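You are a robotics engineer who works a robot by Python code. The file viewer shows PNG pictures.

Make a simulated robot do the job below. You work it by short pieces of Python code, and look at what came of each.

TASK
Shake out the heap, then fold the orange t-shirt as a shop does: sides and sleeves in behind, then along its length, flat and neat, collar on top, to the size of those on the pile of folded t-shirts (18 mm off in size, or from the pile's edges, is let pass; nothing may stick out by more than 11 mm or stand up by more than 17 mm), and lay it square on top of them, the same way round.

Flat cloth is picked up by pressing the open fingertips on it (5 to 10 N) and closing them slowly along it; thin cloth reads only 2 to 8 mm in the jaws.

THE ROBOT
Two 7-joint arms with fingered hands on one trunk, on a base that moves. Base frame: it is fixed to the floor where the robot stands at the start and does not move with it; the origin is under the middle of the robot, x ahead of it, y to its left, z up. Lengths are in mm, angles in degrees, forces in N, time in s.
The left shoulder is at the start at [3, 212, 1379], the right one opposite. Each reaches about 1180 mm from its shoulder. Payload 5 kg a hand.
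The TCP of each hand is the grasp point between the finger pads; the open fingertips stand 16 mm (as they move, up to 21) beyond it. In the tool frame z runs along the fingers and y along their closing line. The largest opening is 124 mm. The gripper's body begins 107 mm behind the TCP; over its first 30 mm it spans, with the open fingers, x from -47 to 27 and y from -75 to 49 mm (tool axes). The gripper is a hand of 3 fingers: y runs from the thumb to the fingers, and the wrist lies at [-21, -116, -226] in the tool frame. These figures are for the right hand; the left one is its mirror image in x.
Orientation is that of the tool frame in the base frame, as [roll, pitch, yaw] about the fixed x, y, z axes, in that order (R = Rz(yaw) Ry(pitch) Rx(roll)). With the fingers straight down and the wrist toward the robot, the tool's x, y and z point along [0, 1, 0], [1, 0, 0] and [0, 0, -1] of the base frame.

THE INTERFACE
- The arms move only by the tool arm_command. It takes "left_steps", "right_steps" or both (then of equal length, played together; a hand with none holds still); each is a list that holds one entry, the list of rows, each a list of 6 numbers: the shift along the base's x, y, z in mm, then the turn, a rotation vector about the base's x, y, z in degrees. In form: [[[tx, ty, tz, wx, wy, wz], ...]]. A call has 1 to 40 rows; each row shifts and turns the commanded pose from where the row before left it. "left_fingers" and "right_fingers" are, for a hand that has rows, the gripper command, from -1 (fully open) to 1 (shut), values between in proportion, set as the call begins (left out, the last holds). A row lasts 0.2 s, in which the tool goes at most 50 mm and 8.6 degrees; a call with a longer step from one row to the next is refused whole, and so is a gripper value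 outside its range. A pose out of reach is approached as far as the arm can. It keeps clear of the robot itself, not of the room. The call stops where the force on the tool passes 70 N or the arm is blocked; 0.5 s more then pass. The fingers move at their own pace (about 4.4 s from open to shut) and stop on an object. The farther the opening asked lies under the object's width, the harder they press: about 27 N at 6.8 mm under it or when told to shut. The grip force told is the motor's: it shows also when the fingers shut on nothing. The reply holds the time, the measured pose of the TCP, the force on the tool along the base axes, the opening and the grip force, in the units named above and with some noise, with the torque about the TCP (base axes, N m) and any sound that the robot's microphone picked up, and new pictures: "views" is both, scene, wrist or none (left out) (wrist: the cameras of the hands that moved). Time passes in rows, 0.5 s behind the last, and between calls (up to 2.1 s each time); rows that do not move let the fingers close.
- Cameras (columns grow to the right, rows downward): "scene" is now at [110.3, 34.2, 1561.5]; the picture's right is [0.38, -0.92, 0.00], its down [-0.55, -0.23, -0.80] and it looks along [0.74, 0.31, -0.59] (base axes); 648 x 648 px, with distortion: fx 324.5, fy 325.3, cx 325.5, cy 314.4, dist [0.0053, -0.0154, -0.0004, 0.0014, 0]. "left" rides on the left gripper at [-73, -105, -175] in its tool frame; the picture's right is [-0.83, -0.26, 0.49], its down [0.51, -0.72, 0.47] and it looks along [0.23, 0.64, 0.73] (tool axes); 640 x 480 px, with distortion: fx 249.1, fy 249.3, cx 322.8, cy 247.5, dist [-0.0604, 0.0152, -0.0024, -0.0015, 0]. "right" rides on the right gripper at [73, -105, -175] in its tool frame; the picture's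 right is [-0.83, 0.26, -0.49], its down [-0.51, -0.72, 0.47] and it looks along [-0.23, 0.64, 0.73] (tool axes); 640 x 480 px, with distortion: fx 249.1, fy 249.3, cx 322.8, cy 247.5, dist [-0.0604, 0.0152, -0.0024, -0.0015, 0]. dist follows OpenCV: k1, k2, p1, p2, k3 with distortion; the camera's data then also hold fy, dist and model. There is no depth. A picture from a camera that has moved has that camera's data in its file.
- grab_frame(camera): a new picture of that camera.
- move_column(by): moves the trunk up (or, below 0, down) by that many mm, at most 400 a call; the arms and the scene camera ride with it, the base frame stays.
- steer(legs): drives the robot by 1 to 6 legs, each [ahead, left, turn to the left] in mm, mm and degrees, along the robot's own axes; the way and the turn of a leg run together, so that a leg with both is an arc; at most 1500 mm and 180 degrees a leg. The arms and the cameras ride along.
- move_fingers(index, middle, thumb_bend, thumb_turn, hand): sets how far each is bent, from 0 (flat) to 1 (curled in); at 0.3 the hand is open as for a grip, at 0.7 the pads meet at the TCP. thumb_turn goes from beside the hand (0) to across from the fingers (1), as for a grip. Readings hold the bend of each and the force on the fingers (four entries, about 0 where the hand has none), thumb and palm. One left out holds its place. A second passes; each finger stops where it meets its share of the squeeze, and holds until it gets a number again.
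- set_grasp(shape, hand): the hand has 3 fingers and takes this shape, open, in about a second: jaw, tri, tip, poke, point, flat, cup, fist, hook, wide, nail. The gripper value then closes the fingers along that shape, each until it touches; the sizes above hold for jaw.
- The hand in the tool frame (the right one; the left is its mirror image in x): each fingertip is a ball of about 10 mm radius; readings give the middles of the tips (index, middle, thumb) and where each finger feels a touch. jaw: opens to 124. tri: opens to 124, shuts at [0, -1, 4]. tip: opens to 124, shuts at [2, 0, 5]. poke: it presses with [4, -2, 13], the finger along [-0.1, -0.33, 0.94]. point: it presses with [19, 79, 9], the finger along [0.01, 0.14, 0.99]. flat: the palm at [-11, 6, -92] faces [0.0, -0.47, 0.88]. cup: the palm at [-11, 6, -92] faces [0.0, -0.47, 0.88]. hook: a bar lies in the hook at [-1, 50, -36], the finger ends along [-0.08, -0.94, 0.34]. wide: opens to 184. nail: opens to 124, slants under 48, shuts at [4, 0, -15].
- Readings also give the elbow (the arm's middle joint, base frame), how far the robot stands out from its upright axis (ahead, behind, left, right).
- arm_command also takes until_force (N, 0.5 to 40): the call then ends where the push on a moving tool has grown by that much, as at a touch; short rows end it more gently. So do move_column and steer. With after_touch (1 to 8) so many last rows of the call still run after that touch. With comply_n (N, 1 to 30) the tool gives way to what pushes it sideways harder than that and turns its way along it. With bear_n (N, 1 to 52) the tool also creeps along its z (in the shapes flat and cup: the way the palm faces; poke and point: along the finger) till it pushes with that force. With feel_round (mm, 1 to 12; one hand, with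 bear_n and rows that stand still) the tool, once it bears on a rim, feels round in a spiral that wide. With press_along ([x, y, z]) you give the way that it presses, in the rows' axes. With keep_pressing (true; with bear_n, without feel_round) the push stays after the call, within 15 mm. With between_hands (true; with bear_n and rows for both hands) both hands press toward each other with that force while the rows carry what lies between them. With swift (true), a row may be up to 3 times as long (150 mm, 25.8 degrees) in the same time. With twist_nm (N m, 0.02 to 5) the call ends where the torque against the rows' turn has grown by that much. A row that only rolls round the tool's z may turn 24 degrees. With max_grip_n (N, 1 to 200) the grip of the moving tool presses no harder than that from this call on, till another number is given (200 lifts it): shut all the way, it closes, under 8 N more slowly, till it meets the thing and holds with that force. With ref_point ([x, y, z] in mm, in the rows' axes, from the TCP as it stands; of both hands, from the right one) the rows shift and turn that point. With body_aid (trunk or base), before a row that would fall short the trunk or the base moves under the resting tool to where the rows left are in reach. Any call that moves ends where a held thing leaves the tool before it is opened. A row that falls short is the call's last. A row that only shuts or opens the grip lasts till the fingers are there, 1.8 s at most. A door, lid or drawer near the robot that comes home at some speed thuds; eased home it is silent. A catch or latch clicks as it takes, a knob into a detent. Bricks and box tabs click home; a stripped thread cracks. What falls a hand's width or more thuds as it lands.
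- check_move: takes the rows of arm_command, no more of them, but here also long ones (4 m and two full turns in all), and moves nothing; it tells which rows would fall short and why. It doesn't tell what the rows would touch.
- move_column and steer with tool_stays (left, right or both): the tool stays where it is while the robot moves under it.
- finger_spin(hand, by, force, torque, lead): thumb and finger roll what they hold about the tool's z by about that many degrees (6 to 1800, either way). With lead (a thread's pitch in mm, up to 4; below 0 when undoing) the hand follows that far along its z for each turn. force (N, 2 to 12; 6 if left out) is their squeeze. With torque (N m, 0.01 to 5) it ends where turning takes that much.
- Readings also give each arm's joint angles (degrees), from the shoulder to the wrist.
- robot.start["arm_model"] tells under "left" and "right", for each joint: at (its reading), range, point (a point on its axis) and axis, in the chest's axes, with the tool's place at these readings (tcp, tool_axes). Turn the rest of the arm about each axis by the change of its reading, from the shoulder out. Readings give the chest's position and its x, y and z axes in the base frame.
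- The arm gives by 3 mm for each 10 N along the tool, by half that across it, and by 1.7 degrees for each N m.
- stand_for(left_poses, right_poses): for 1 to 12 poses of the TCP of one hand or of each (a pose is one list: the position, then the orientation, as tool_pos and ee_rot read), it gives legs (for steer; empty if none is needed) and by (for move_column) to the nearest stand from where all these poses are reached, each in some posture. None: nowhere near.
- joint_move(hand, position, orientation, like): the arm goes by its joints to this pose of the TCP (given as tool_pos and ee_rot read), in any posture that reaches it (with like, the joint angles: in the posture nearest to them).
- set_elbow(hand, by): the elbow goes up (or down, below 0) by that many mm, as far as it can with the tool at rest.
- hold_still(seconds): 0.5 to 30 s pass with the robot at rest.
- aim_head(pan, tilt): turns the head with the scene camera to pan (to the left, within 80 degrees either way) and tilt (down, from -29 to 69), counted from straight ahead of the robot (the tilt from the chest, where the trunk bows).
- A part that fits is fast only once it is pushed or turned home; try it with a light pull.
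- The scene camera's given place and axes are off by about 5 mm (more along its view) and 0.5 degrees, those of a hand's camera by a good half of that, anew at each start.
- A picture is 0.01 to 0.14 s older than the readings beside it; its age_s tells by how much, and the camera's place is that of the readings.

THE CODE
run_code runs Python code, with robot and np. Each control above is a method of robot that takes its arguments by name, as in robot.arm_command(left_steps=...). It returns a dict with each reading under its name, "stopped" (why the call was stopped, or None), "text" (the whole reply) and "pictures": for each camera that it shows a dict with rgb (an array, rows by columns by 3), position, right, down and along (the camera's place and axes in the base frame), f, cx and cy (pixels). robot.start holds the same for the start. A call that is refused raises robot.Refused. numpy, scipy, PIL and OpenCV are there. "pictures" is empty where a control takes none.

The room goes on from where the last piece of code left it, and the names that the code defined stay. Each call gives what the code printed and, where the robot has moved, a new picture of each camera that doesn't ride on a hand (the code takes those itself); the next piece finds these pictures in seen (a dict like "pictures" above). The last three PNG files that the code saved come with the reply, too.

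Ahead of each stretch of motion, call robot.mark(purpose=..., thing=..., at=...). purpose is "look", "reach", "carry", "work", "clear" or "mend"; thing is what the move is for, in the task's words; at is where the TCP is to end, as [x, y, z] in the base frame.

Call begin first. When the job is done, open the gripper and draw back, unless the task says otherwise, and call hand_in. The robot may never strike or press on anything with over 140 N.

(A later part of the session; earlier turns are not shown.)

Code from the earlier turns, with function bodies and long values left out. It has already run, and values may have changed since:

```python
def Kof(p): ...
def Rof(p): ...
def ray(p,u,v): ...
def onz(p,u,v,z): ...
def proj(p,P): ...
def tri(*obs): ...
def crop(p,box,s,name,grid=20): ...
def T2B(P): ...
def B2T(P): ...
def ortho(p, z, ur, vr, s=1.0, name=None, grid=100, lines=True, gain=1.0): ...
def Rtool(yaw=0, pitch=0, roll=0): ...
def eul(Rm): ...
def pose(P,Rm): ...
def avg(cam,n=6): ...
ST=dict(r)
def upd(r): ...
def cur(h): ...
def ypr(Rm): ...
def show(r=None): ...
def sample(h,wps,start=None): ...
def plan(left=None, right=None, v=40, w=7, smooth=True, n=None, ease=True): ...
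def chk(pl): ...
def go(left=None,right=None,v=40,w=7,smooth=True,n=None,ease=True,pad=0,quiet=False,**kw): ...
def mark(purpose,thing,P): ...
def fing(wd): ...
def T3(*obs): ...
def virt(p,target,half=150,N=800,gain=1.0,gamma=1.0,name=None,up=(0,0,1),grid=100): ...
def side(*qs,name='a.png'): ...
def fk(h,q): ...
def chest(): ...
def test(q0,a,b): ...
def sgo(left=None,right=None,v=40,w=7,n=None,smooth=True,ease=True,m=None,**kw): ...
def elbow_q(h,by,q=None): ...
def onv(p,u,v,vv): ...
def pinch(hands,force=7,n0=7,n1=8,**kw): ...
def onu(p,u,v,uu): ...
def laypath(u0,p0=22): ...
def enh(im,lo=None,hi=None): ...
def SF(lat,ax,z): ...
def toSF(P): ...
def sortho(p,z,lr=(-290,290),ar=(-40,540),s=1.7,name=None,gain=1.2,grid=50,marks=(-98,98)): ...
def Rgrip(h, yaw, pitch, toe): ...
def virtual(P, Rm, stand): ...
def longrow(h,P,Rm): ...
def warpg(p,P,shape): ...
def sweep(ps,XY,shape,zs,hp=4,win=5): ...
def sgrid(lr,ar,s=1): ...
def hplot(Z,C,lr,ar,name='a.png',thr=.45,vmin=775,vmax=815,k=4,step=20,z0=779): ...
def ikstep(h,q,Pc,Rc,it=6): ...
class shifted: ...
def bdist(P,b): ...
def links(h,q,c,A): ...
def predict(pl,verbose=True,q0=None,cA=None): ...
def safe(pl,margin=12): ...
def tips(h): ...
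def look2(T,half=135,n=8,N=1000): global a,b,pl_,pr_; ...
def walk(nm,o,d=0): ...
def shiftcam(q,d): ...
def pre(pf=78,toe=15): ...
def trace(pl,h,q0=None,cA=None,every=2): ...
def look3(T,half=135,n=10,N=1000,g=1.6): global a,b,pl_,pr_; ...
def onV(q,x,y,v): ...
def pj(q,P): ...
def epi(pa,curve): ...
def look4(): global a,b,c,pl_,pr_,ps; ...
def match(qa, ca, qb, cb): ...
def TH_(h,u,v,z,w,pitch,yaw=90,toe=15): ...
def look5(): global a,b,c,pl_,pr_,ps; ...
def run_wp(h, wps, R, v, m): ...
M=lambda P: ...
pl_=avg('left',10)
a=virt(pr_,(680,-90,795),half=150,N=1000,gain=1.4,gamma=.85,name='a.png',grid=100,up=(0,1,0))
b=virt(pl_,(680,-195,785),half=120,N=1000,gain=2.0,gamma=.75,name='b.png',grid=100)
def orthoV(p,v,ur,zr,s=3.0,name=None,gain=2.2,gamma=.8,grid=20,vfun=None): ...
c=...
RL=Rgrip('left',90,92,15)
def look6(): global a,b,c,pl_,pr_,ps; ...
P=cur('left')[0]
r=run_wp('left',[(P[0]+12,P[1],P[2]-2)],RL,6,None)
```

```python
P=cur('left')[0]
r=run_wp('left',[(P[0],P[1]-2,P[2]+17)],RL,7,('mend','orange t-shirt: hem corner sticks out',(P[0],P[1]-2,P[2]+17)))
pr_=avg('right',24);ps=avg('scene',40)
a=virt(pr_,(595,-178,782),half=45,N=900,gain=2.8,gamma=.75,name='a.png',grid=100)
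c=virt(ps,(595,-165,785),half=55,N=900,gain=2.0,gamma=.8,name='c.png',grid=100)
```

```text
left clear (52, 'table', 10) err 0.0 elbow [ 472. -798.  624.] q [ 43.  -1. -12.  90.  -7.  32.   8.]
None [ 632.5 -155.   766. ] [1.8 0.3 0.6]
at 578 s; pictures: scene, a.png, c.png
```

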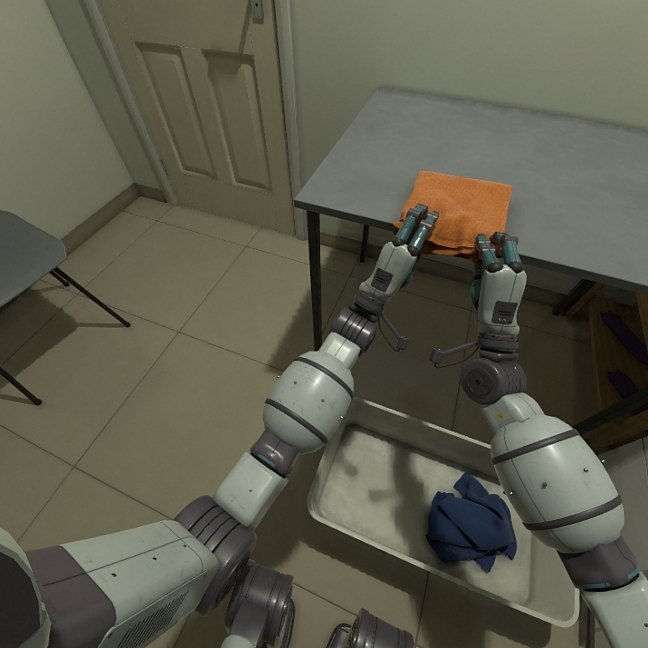

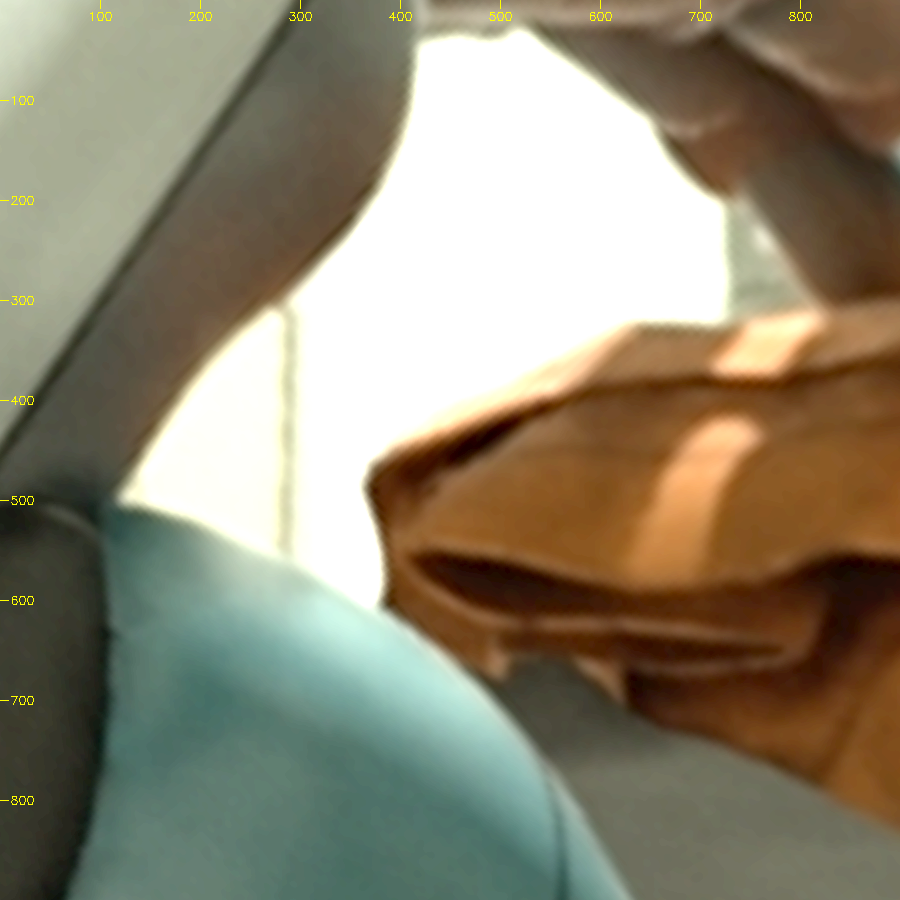

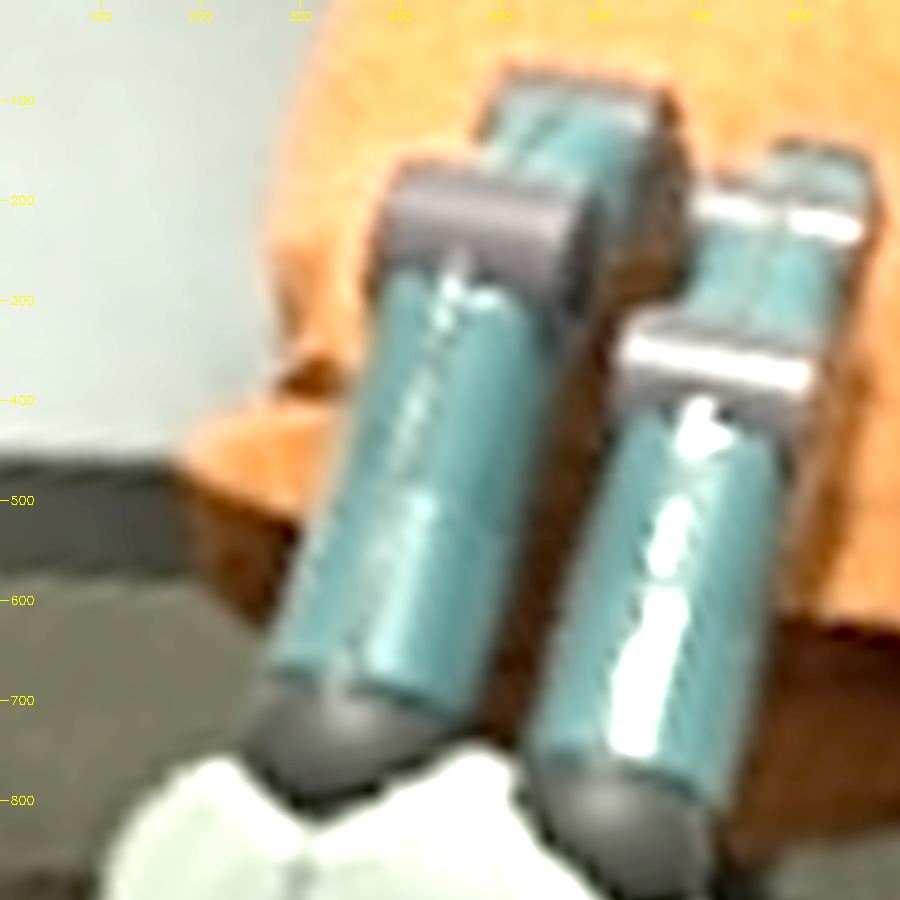

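```python
r=sgo(left=[((622,-205,770),RL),((600,-240,762),RL),((580,-245,748),RL)],v=22,m=('mend','orange t-shirt: hem corner sticks out',(580,-245,748)))
def look7(T=(600,-178,780),half=55):
    global pr_,pl_,ps,a,b,c
    pr_=avg('right',20);pl_=avg('left',20);ps=avg('scene',36)
    a=virt(pr_,T,half=half,N=900,gain=2.8,gamma=.75,name='a.png',grid=100)
    b=virt(pl_,T,half=half,N=900,gain=2.8,gamma=.75,name='b.png',grid=100)
    c=virt(ps,(T[0]+5,T[1]+10,T[2]),half=half+10,N=900,gain=1.8,gamma=.8,name='c.png',grid=100)
look7()
```

```text
left clear (62, 'table', 10) err 0.0 elbow [ 430. -891.  615.] q [ 32.   4. -11. 101.  -5.  33.  10.]
stopped: None
left P [ 579.4 -245.2  747.7] ypr [-84.9  88.  159.8] F [1.7 0.4 0.6] w 71.6 g 0.0 elbow [ 427. -890.  615.] q [ 32.   4. -11. 101.  -5.  34.  10.]
right P [ 753.4 -180.   799. ] ypr [ -85.    87.8 -169.7] F [-0.6 -0.2  0. ] w 0.0 g 5.4 elbow [1086. -751.  681.] q [  48.   29.  -35.  100. -124.  -41.  145.]
t 580.0 base [ 670. -987.] 91.8 out [820.0, 300.0, 310.0, 520.0] chest [ 667. -901. 1106.]
at 582 s; pictures: scene, a.png, b.png, c.png
```

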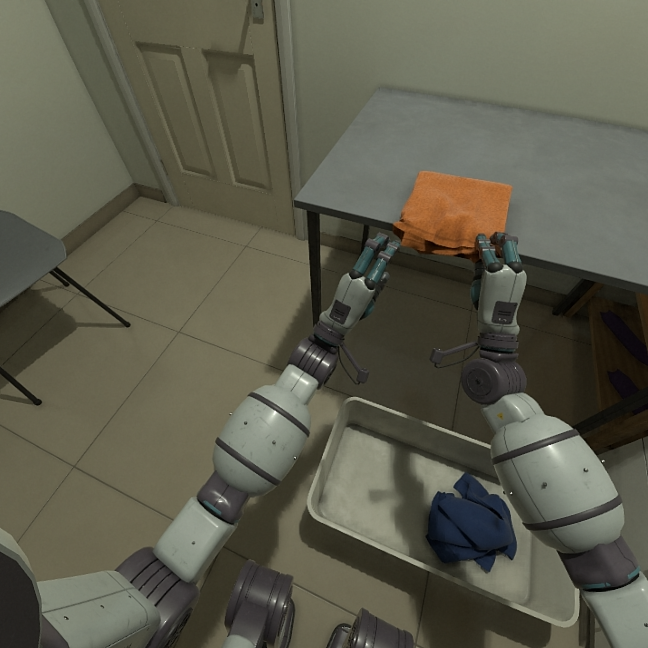

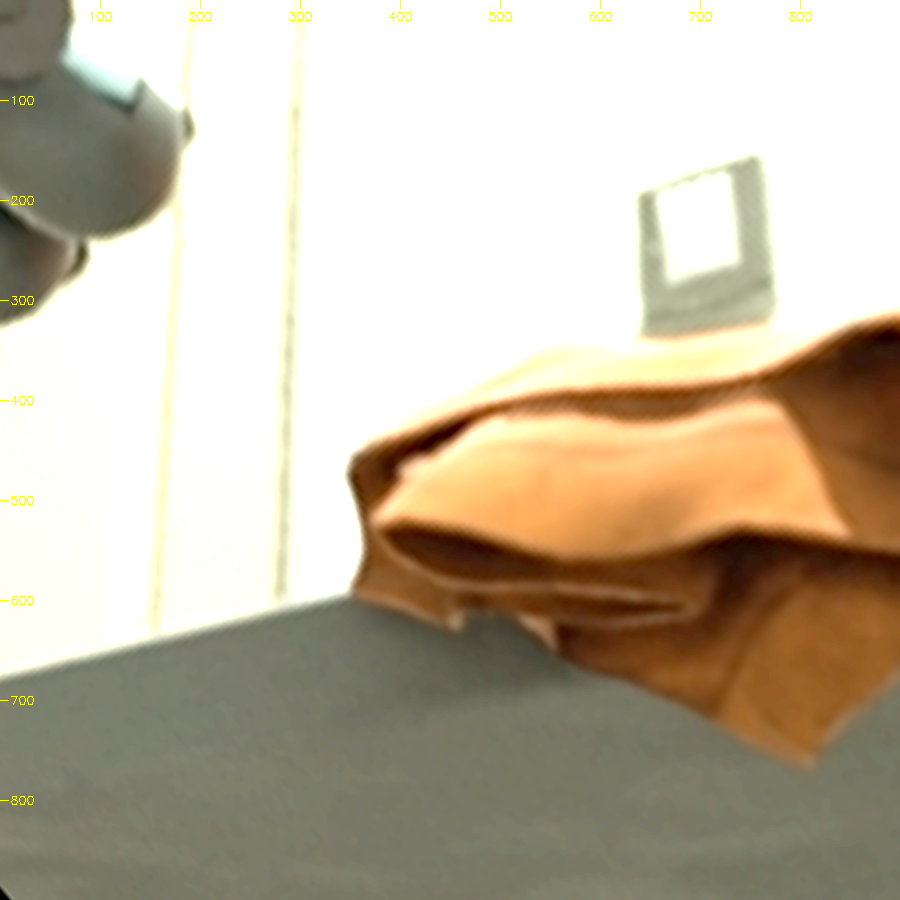

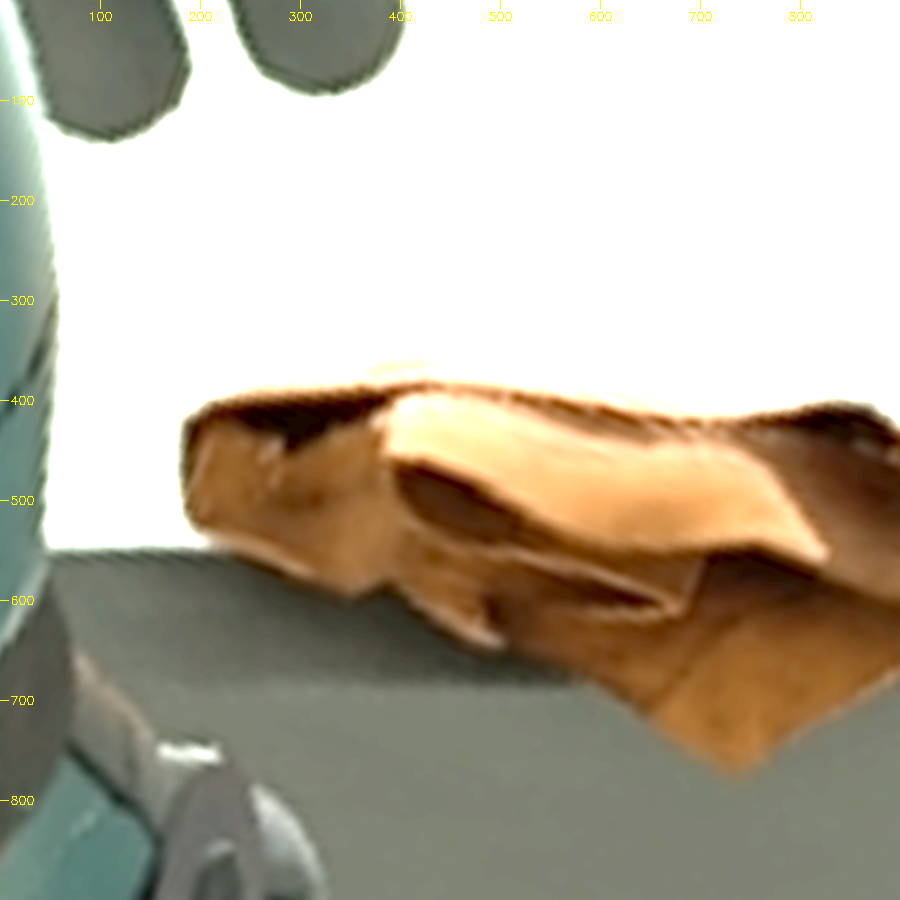

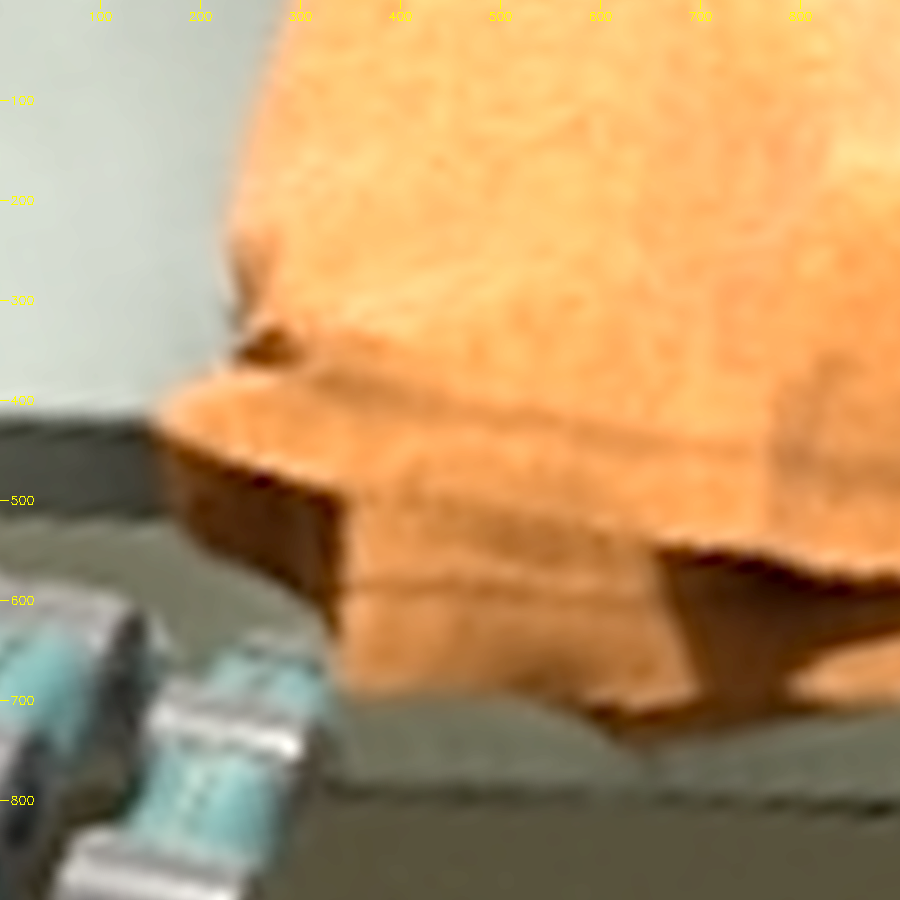

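```python
print(T3((shiftcam(a,(-4.7,0,4.5)),100,160),(shiftcam(b,(4.7,0,0)),322,10)),tips('left'))
for sh in [(4.7,0,0),(2,0,2)]:
    aa=shiftcam(a,(-4.7,0,4.5));bb=shiftcam(b,sh);print(sh)
    for nm,pa,pb,pc in [('loop top',(352,462),(195,420),(155,420)),('loop bot',(355,597),(195,525),(190,535)),('ret',(457,630),(350,597),None),('inner',(378,525),(390,455),(345,692)),('U',(700,610),(685,610),None),('sh',(555,645),(500,645),None),('tip',(810,768),(742,775),(640,742))]:
        print(nm,T3((aa,*pa),(bb,*pb)),T3((bb,*pb),(c,*pc)) if pc else '',T3((aa,*pa),(c,*pc)) if pc else '')
print('table edge',onV(bb,100,550,-160),onV(bb,300,683,-160),onV(aa,100,653,-160))
```

```text
(array([ 592.7, -238. ,  797.6]), [0.8, 0.8]) [[ 588.5 -243.4  793.4]
 [ 565.2 -236.9  793.4]
 [ 580.2 -240.5  701.1]]
(4.7, 0, 0)
loop top (array([ 571.4, -166.3,  792. ]), [0.4, 0.4]) (array([ 567.7, -172.9,  788. ]), [4.7, 4.7]) (array([ 567.6, -170.1,  789.4]), [5.7, 5.7])
loop bot (array([ 572.9, -168.1,  773.8]), [1.3, 1.3]) (array([ 570.9, -177.4,  770.5]), [3.0, 3.0]) (array([ 571.3, -172.3,  769.6]), [4.8, 4.8])
ret (array([ 592.4, -172.2,  763.3]), [0.3, 0.3])  
inner (array([ 598.4, -196.6,  768.6]), [0.2, 0.2]) (array([ 595.5, -204.3,  764.6]), [3.2, 3.2]) (array([ 596.1, -200.9,  765.3]), [4.9, 4.9])
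U (array([ 631.7, -184.4,  755.2]), [0.3, 0.3])  
sh (array([ 610.3, -177.8,  755.6]), [1.6, 1.6])  
tip (array([ 638.1, -173.7,  739.5]), [0.5, 0.5]) (array([ 635.6, -180.8,  736.3]), [1.8, 1.8]) (array([ 636.9, -179.4,  737.5]), [3.5, 3.5])
(2, 0, 2)
loop top (array([ 568.4, -163.1,  794.8]), [0.6, 0.6]) (array([ 566.6, -174.4,  789. ]), [3.4, 3.4]) (array([ 567.6, -170.1,  789.4]), [5.7, 5.7])
loop bot (array([ 569.9, -165. ,  776.2]), [2.3, 2.3]) (array([ 569.8, -178.9,  771.6]), [1.7, 1.7]) (array([ 571.3, -172.3,  769.6]), [4.8, 4.8])
ret (array([ 589.7, -169. ,  765.7]), [0.8, 0.8])  
inner (array([ 595.7, -193.7,  771. ]), [1.2, 1.2]) (array([ 594.2, -205.7,  765.8]), [1.9, 1.9]) (array([ 596.1, -200.9,  765.3]), [4.9, 4.9])
U (array([ 629.5, -181. ,  757.7]), [0.8, 0.8])  
sh (array([ 607.8, -174.4,  757.9]), [0.5, 0.5])  
tip (array([ 636.1, -170.1,  741.7]), [0.7, 0.7]) (array([ 634.2, -182.1,  737.7]), [0.4, 0.4]) (array([ 636.9, -179.4,  737.5]), [3.5, 3.5])
table edge [ 556.67103705 -160.          778.05979913] [ 582.971026   -160.          759.18962565] [ 520.24953394 -160.          776.12980562]
at 582 s; pictures: none, as the robot has not moved
```

```python
wl=[TH_('left',581,-200,712,72,93),TH_('left',581,-171,738,72,94),TH_('left',581,-173,756,72,94),TH_('left',581,-173,782,72,93),TH_('left',582,-171,793,72,92)]
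r=sgo(left=wl,v=11,m=('mend','orange t-shirt: hem corner sticks out',wl[-1][0]))
print(tips('left'))
look7((605,-178,795),60)
```

```text
left clear (73, 'table', 10) err 0.0 elbow [ 427. -809.  623.] q [ 42.   4. -11. 102.  -5.  22.  12.]
stopped: None
left P [ 580.8 -172.7  829.2] ypr [-114.5   89.4 -170.5] F [ -0.1  -0.9 -34.4] w 86.5 g 0.1 elbow [ 426. -813.  622.] q [ 41.   4. -11. 102.  -4.  22.  12.]
right P [ 753.3 -177.9  796.7] ypr [ -85.5   87.9 -169.2] F [-0.2 -1.4  0.7] w 0.0 g 5.5 elbow [1086. -751.  681.] q [  48.   29.  -35.  100. -124.  -41.  145.]
t 585.2 base [ 670. -987.] 91.8 out [840.0, 290.0, 310.0, 520.0] chest [ 667. -898. 1105.]
[[ 589.5 -169.8  874.9]
 [ 566.2 -163.3  874.5]
 [ 581.6 -168.3  762.9]]
at 597 s; pictures: scene, a.png, b.png, c.png
```

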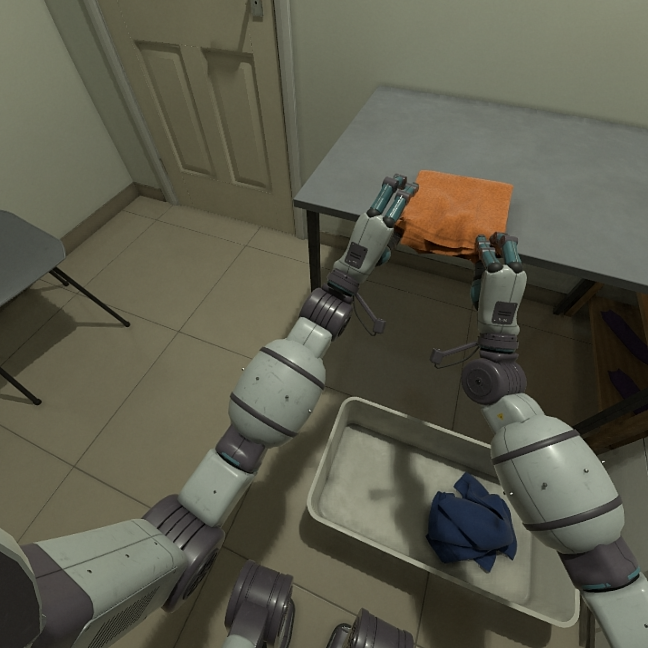

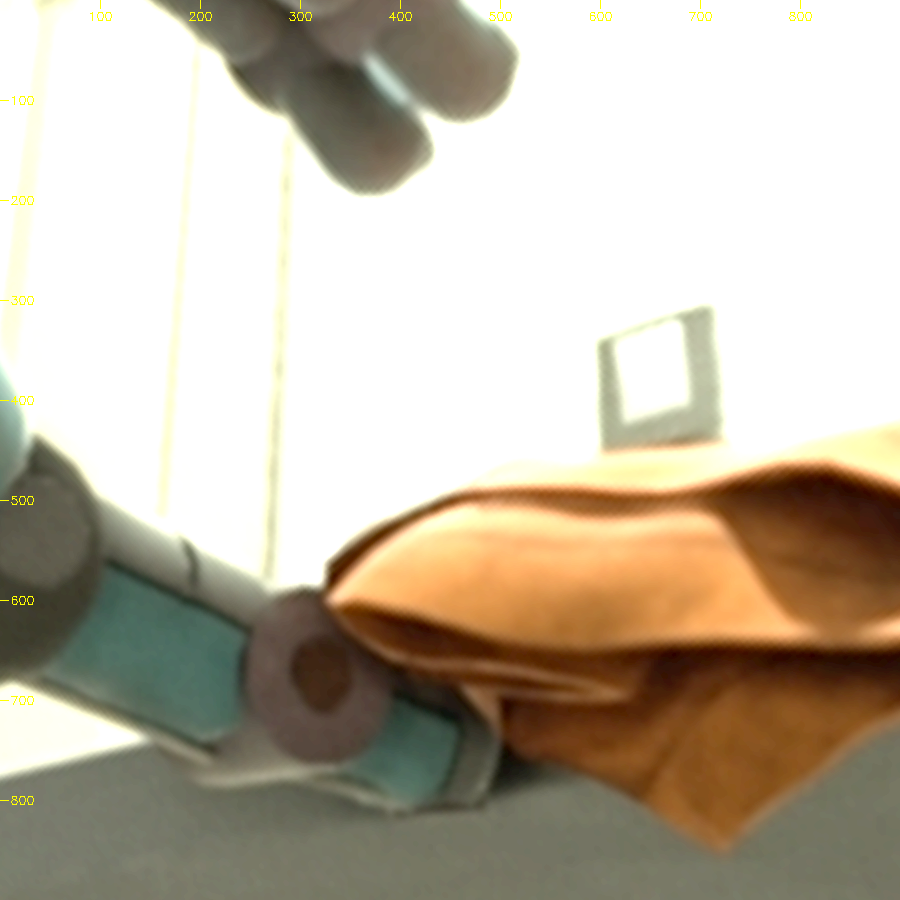

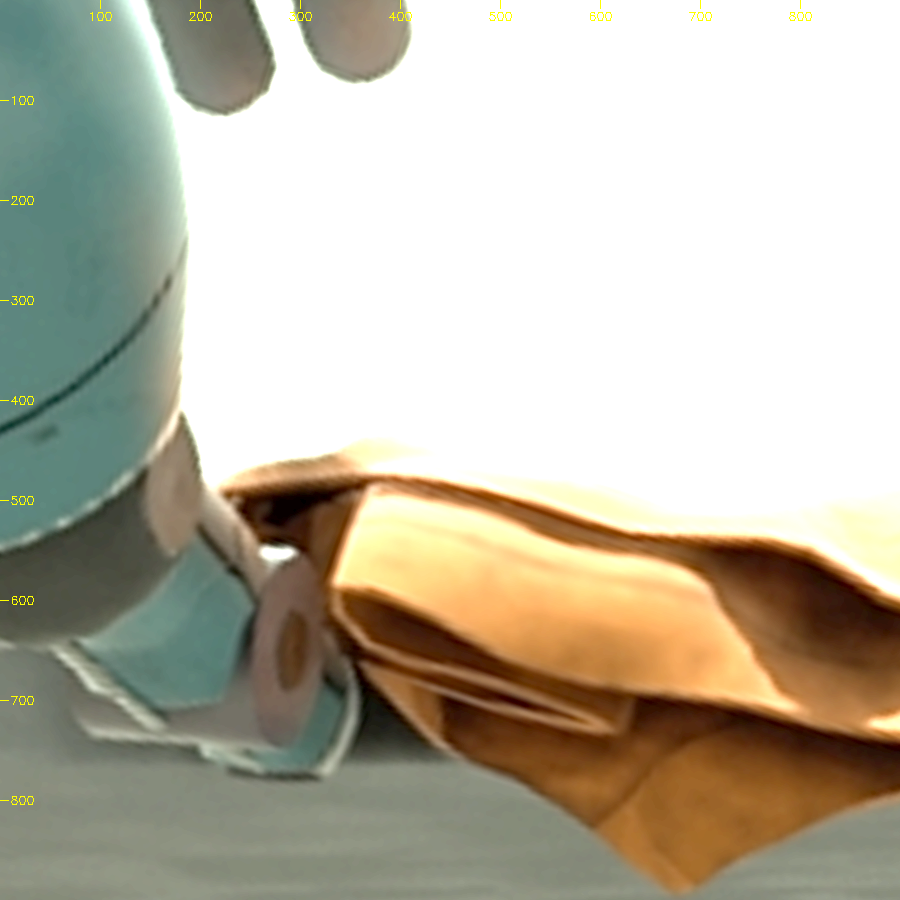

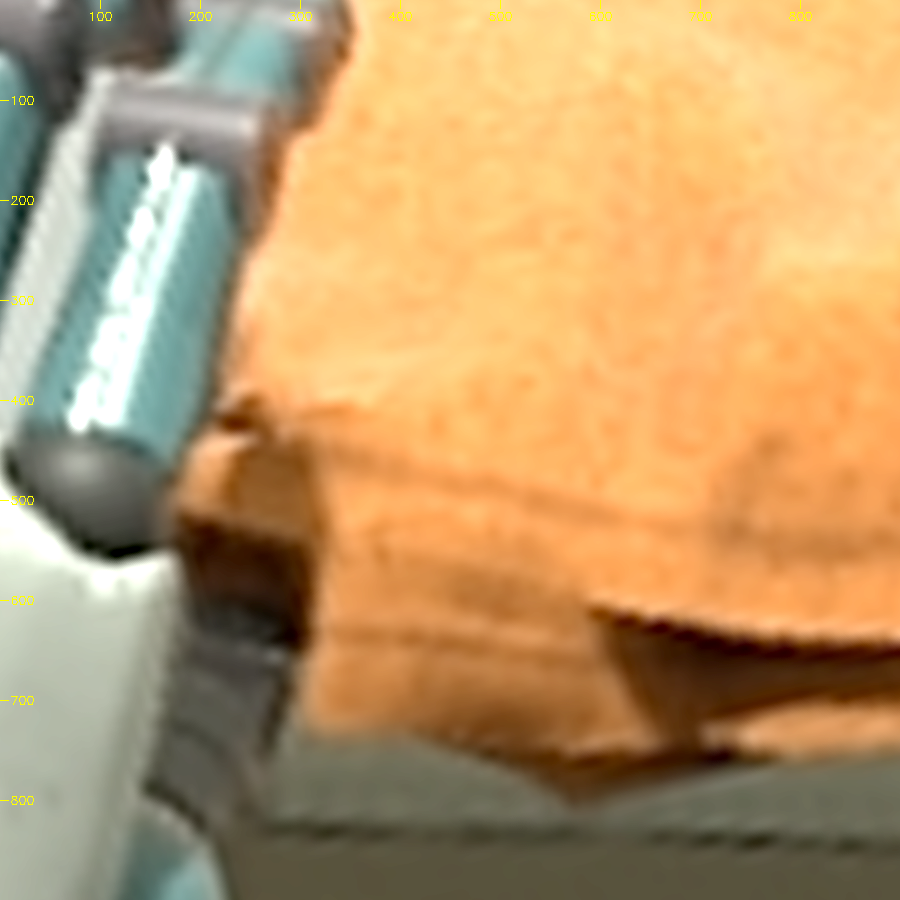

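```python
mark('mend','thumb caught at the table edge',(581,-182,805))
rows=[[0,0,-9,0,0,0],[0,0,-9,0,0,0],[*T2B([0,-2,-8]).round(2).tolist(),0,0,0],[*T2B([0,-3,-6]).round(2).tolist(),0,0,0],[*T2B([0,-2,-3]).round(2).tolist(),0,0,0]]
r=robot.arm_command(left_steps=[rows]);show(r);print(tips('left'))
look7((605,-178,780),60)
```

```text
stopped: None
left P [ 581.5 -180.5  802.6] ypr [-96.7  88.  171.5] F [1.7 0.4 0.3] w 71.2 g 0.1 elbow [ 429. -821.  620.] q [ 40.   4. -11.  99.  -4.  27.  11.]
right P [ 753.5 -180.   798. ] ypr [ -85.6   87.9 -169.2] F [-0.4 -0.8  0.5] w 0.0 g 4.8 elbow [1086. -751.  681.] q [  48.   29.  -35.  100. -124.  -41.  145.]
t 599.4 base [ 670. -987.] 91.8 out [830.0, 300.0, 300.0, 520.0] chest [ 667. -901. 1106.]
[[ 590.2 -178.7  848.3]
 [ 567.  -172.2  848.2]
 [ 582.8 -174.6  756.5]]
at 600 s; pictures: scene, a.png, b.png, c.png
```

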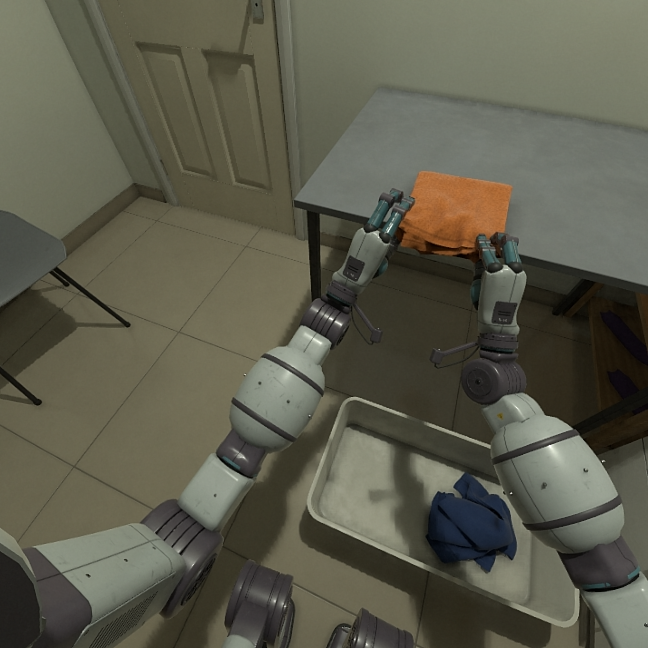

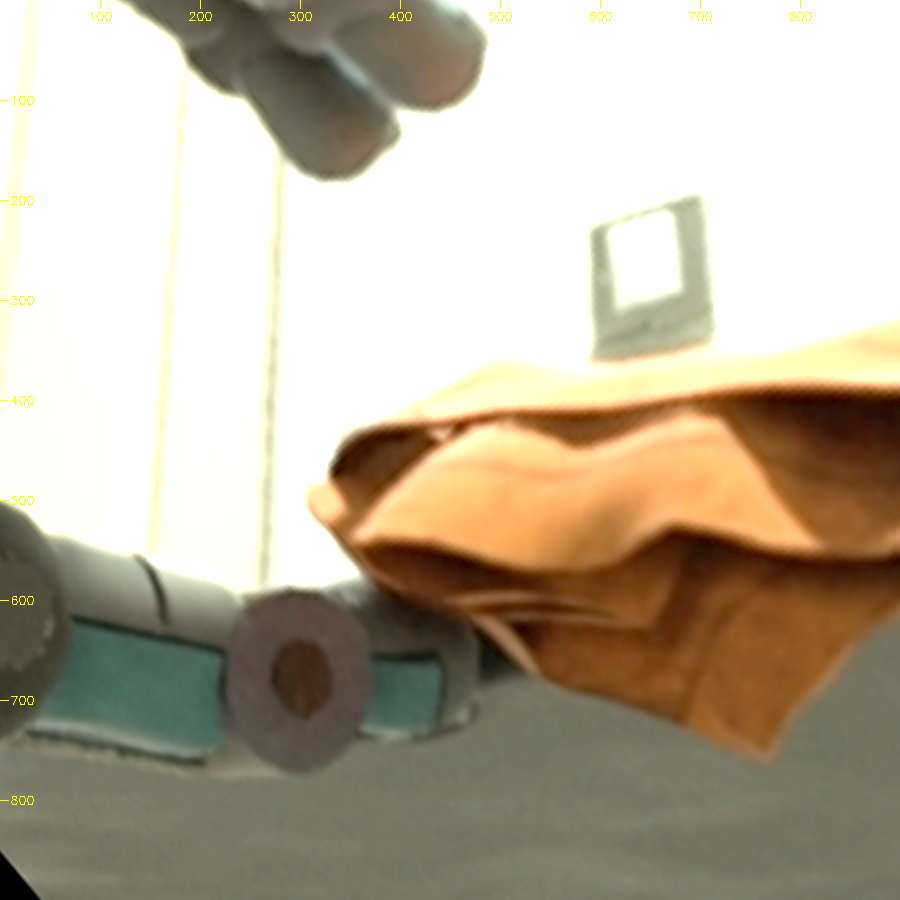

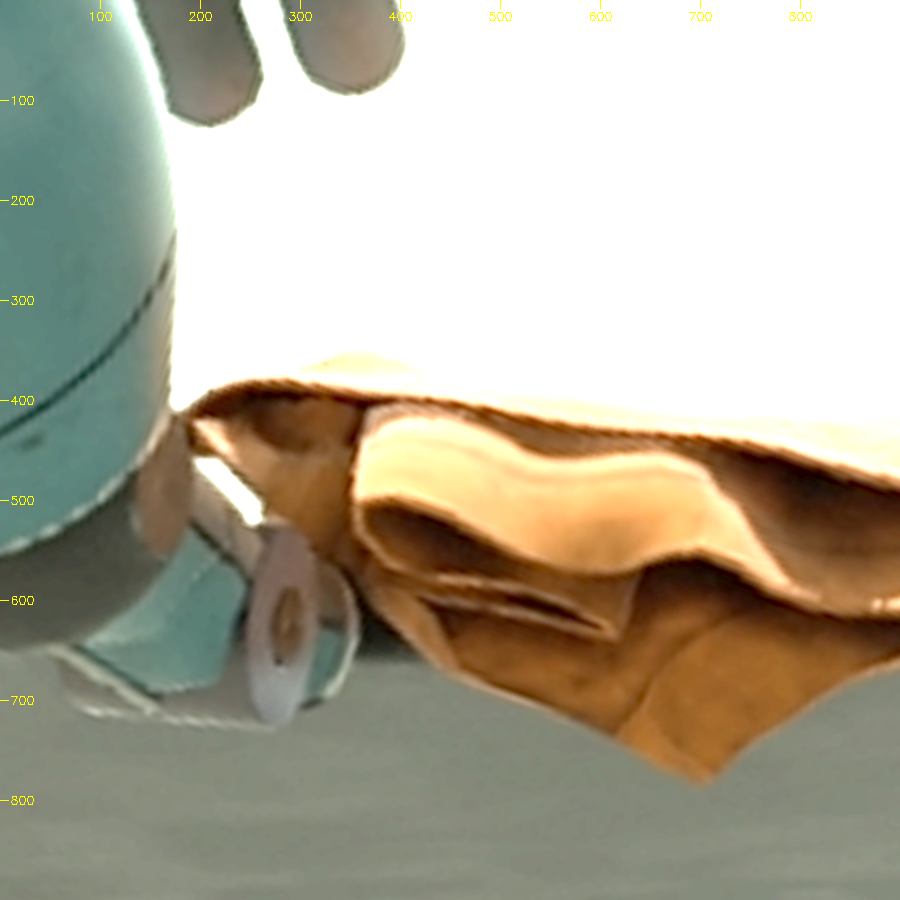

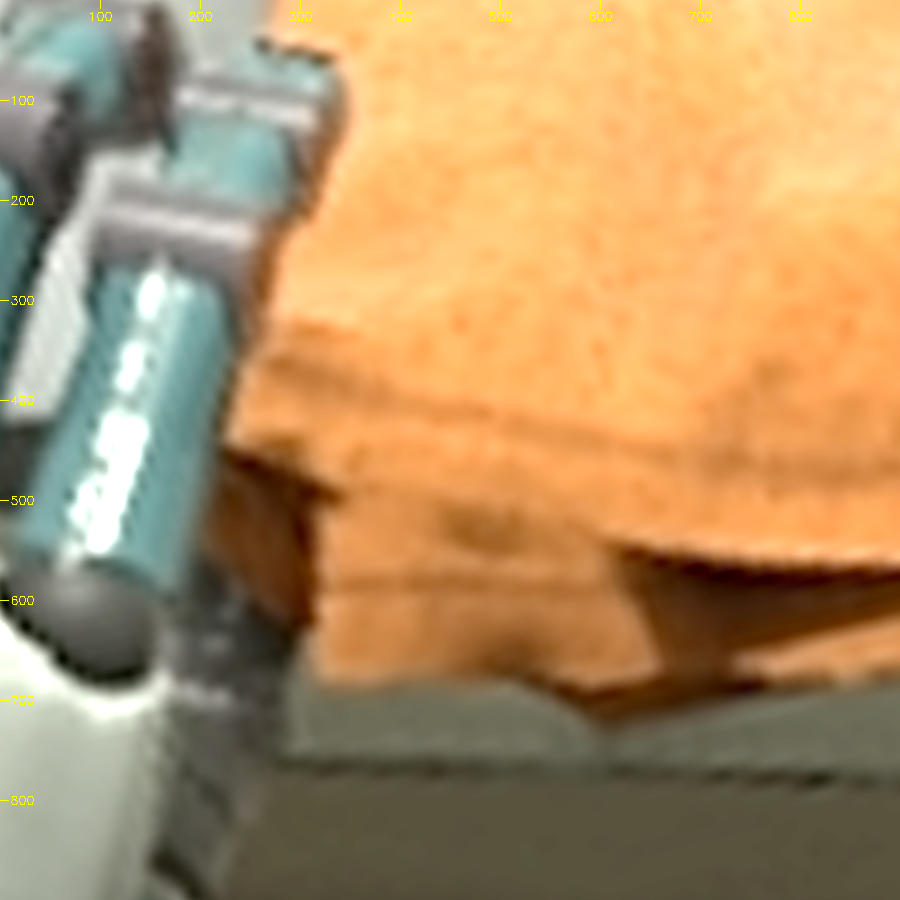

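```python
wl=[TH_('left',582,-178,760,72,92),TH_('left',582,-178,786,72,92),TH_('left',583,-174,794,72,92)]
r=sgo(left=wl,v=5,ease=False,until_force=4,m=('mend','orange t-shirt: hem corner sticks out',wl[-1][0]))
print(tips('left'))
look7((605,-178,795),60)
```

```text
left clear (80, 'table', 10) err 0.0 elbow [ 426. -812.  622.] q [ 41.   4. -11. 103.  -5.  22.  11.]
stopped: None
left P [ 583.1 -178.5  843.2] ypr [-88.4  88.2 163.6] F [1.8 0.3 0.2] w 71.4 g 0.0 elbow [ 427. -813.  622.] q [ 41.   4. -11. 103.  -4.  22.  11.]
right P [ 753.6 -180.1  798.7] ypr [ -85.1   87.8 -169.7] F [-0.7 -0.5  0.3] w 0.0 g 5.3 elbow [1086. -751.  681.] q [  48.   29.  -35.  100. -124.  -41.  145.]
t 602.3 base [ 670. -987.] 91.8 out [830.0, 300.0, 300.0, 520.0] chest [ 667. -901. 1106.]
[[ 592.  -176.4  888.9]
 [ 568.8 -170.1  888.8]
 [ 584.1 -172.8  797.1]]
at 604 s; pictures: scene, a.png, b.png, c.png
```

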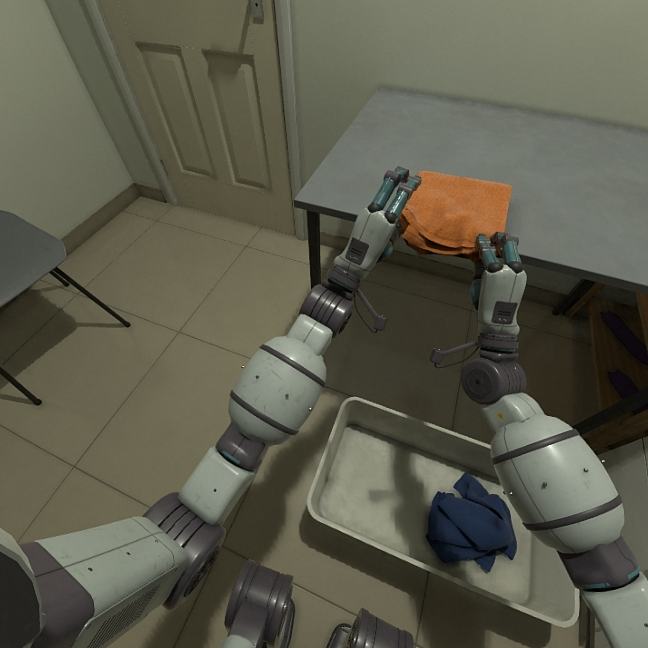

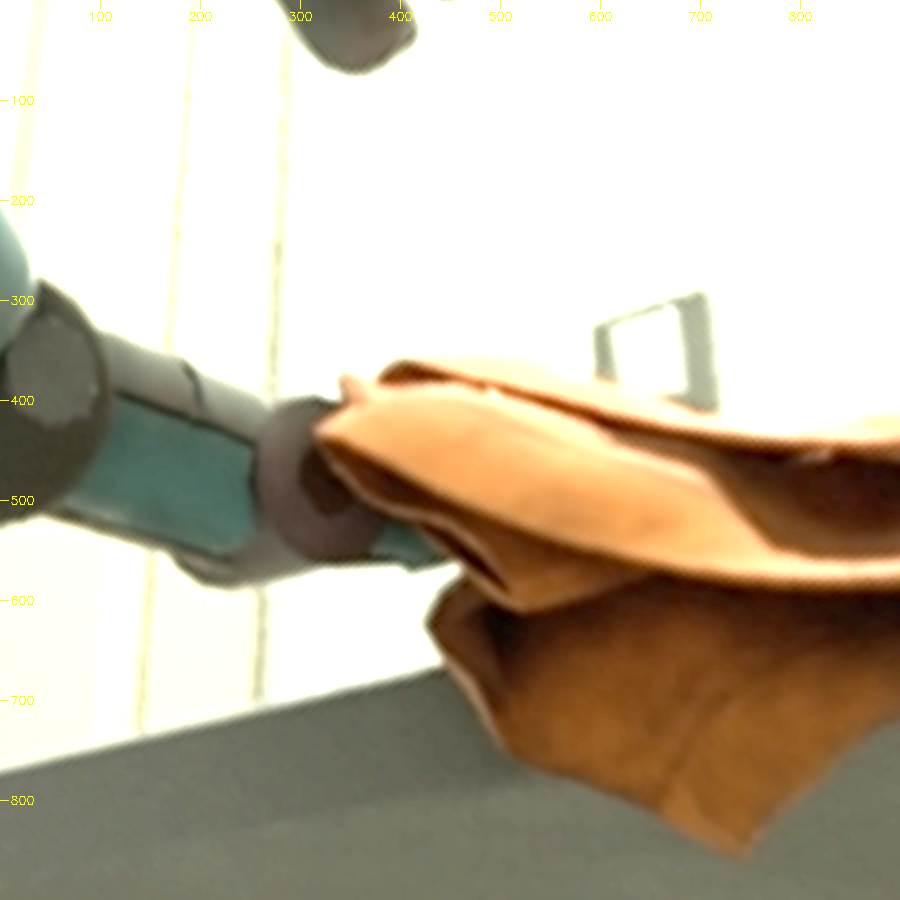

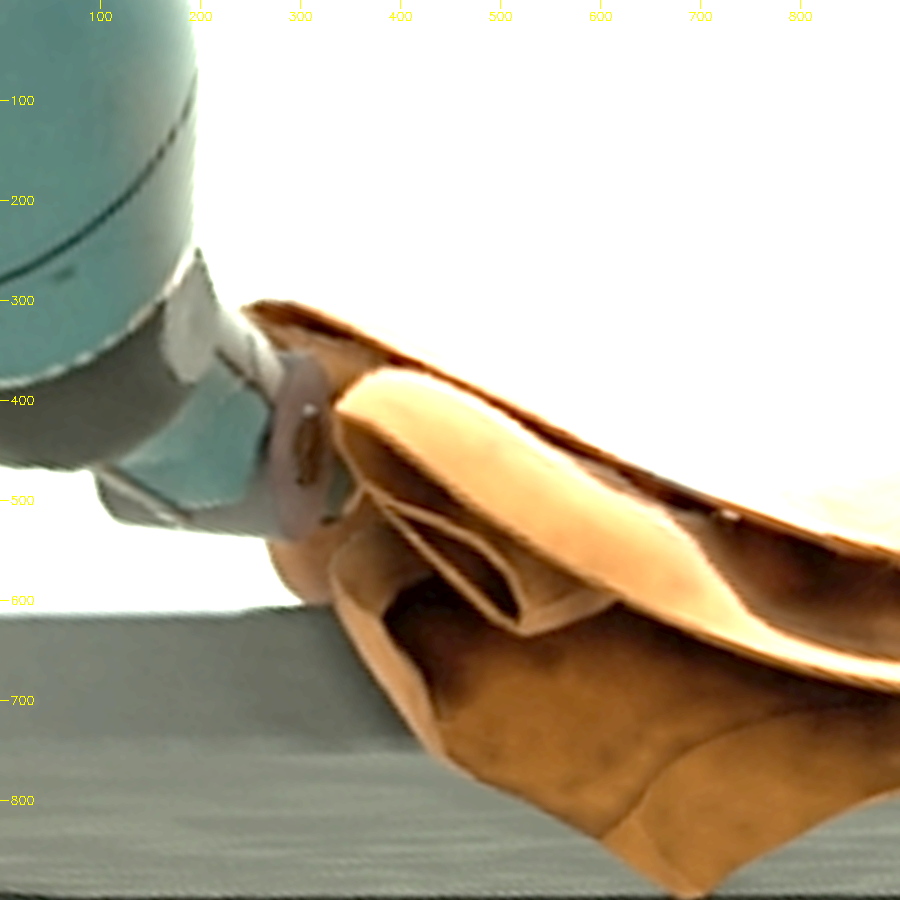

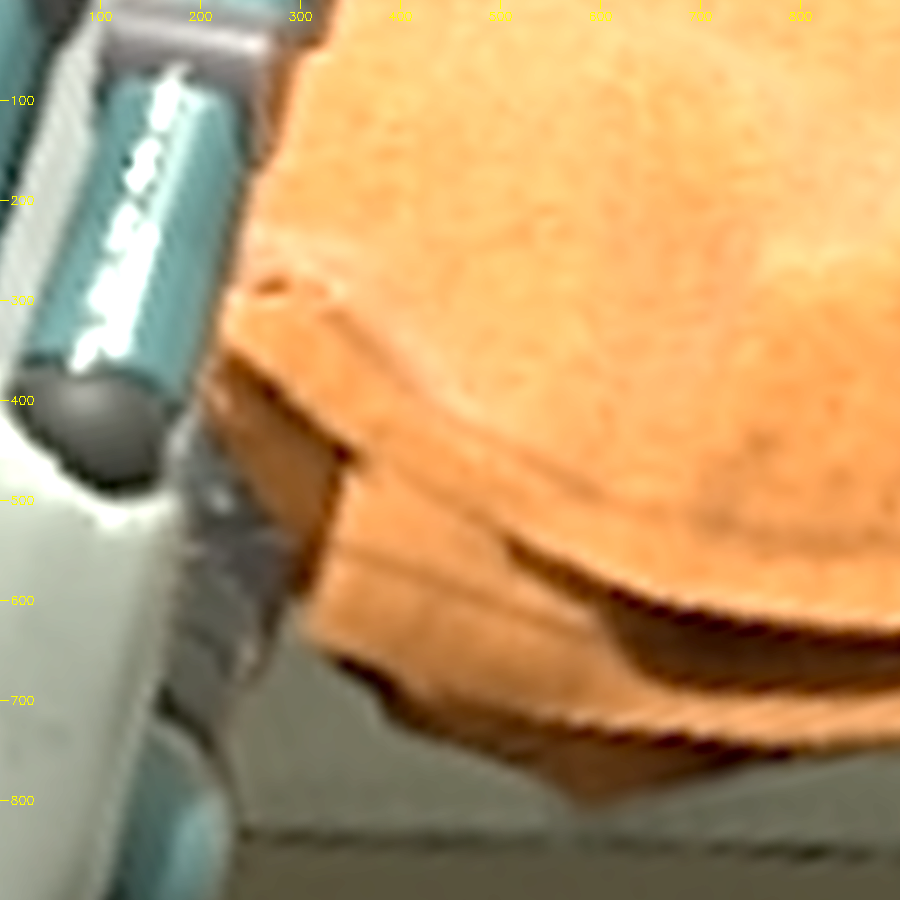

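```python
a0,b0,c0=a,b,c
P,RL=cur('left')
r=sgo(left=[((P[0]+3,P[1]+1,P[2]+4),RL),((P[0]+26,P[1]+1,P[2]+5),RL)],v=5,ease=False,m=('mend','orange t-shirt: hem corner sticks out',(P[0]+26,P[1]+1,P[2]+5)))
print(tips('left'))
look7((620,-178,795),65)
```

```text
left clear (86, 'table', 10) err 0.0 elbow [ 447. -808.  622.] q [ 42.   2. -12. 103.  -5.  21.  10.]
stopped: None
left P [ 608.9 -177.7  848.5] ypr [-88.4  88.2 163.6] F [1.6 0.4 0.3] w 71.4 g 0.1 elbow [ 447. -809.  622.] q [ 42.   2. -12. 103.  -5.  21.  10.]
right P [ 753.7 -180.1  798.7] ypr [ -85.1   87.8 -169.7] F [-0.6 -0.5  0.2] w 0.0 g 6.2 elbow [1086. -751.  681.] q [  48.   29.  -35.  100. -124.  -41.  145.]
t 605.5 base [ 670. -987.] 91.8 out [830.0, 300.0, 280.0, 520.0] chest [ 667. -901. 1106.]
[[ 617.8 -175.6  894.2]
 [ 594.5 -169.3  894.1]
 [ 609.8 -172.   802.4]]
at 606 s; pictures: scene, a.png, b.png, c.png
```

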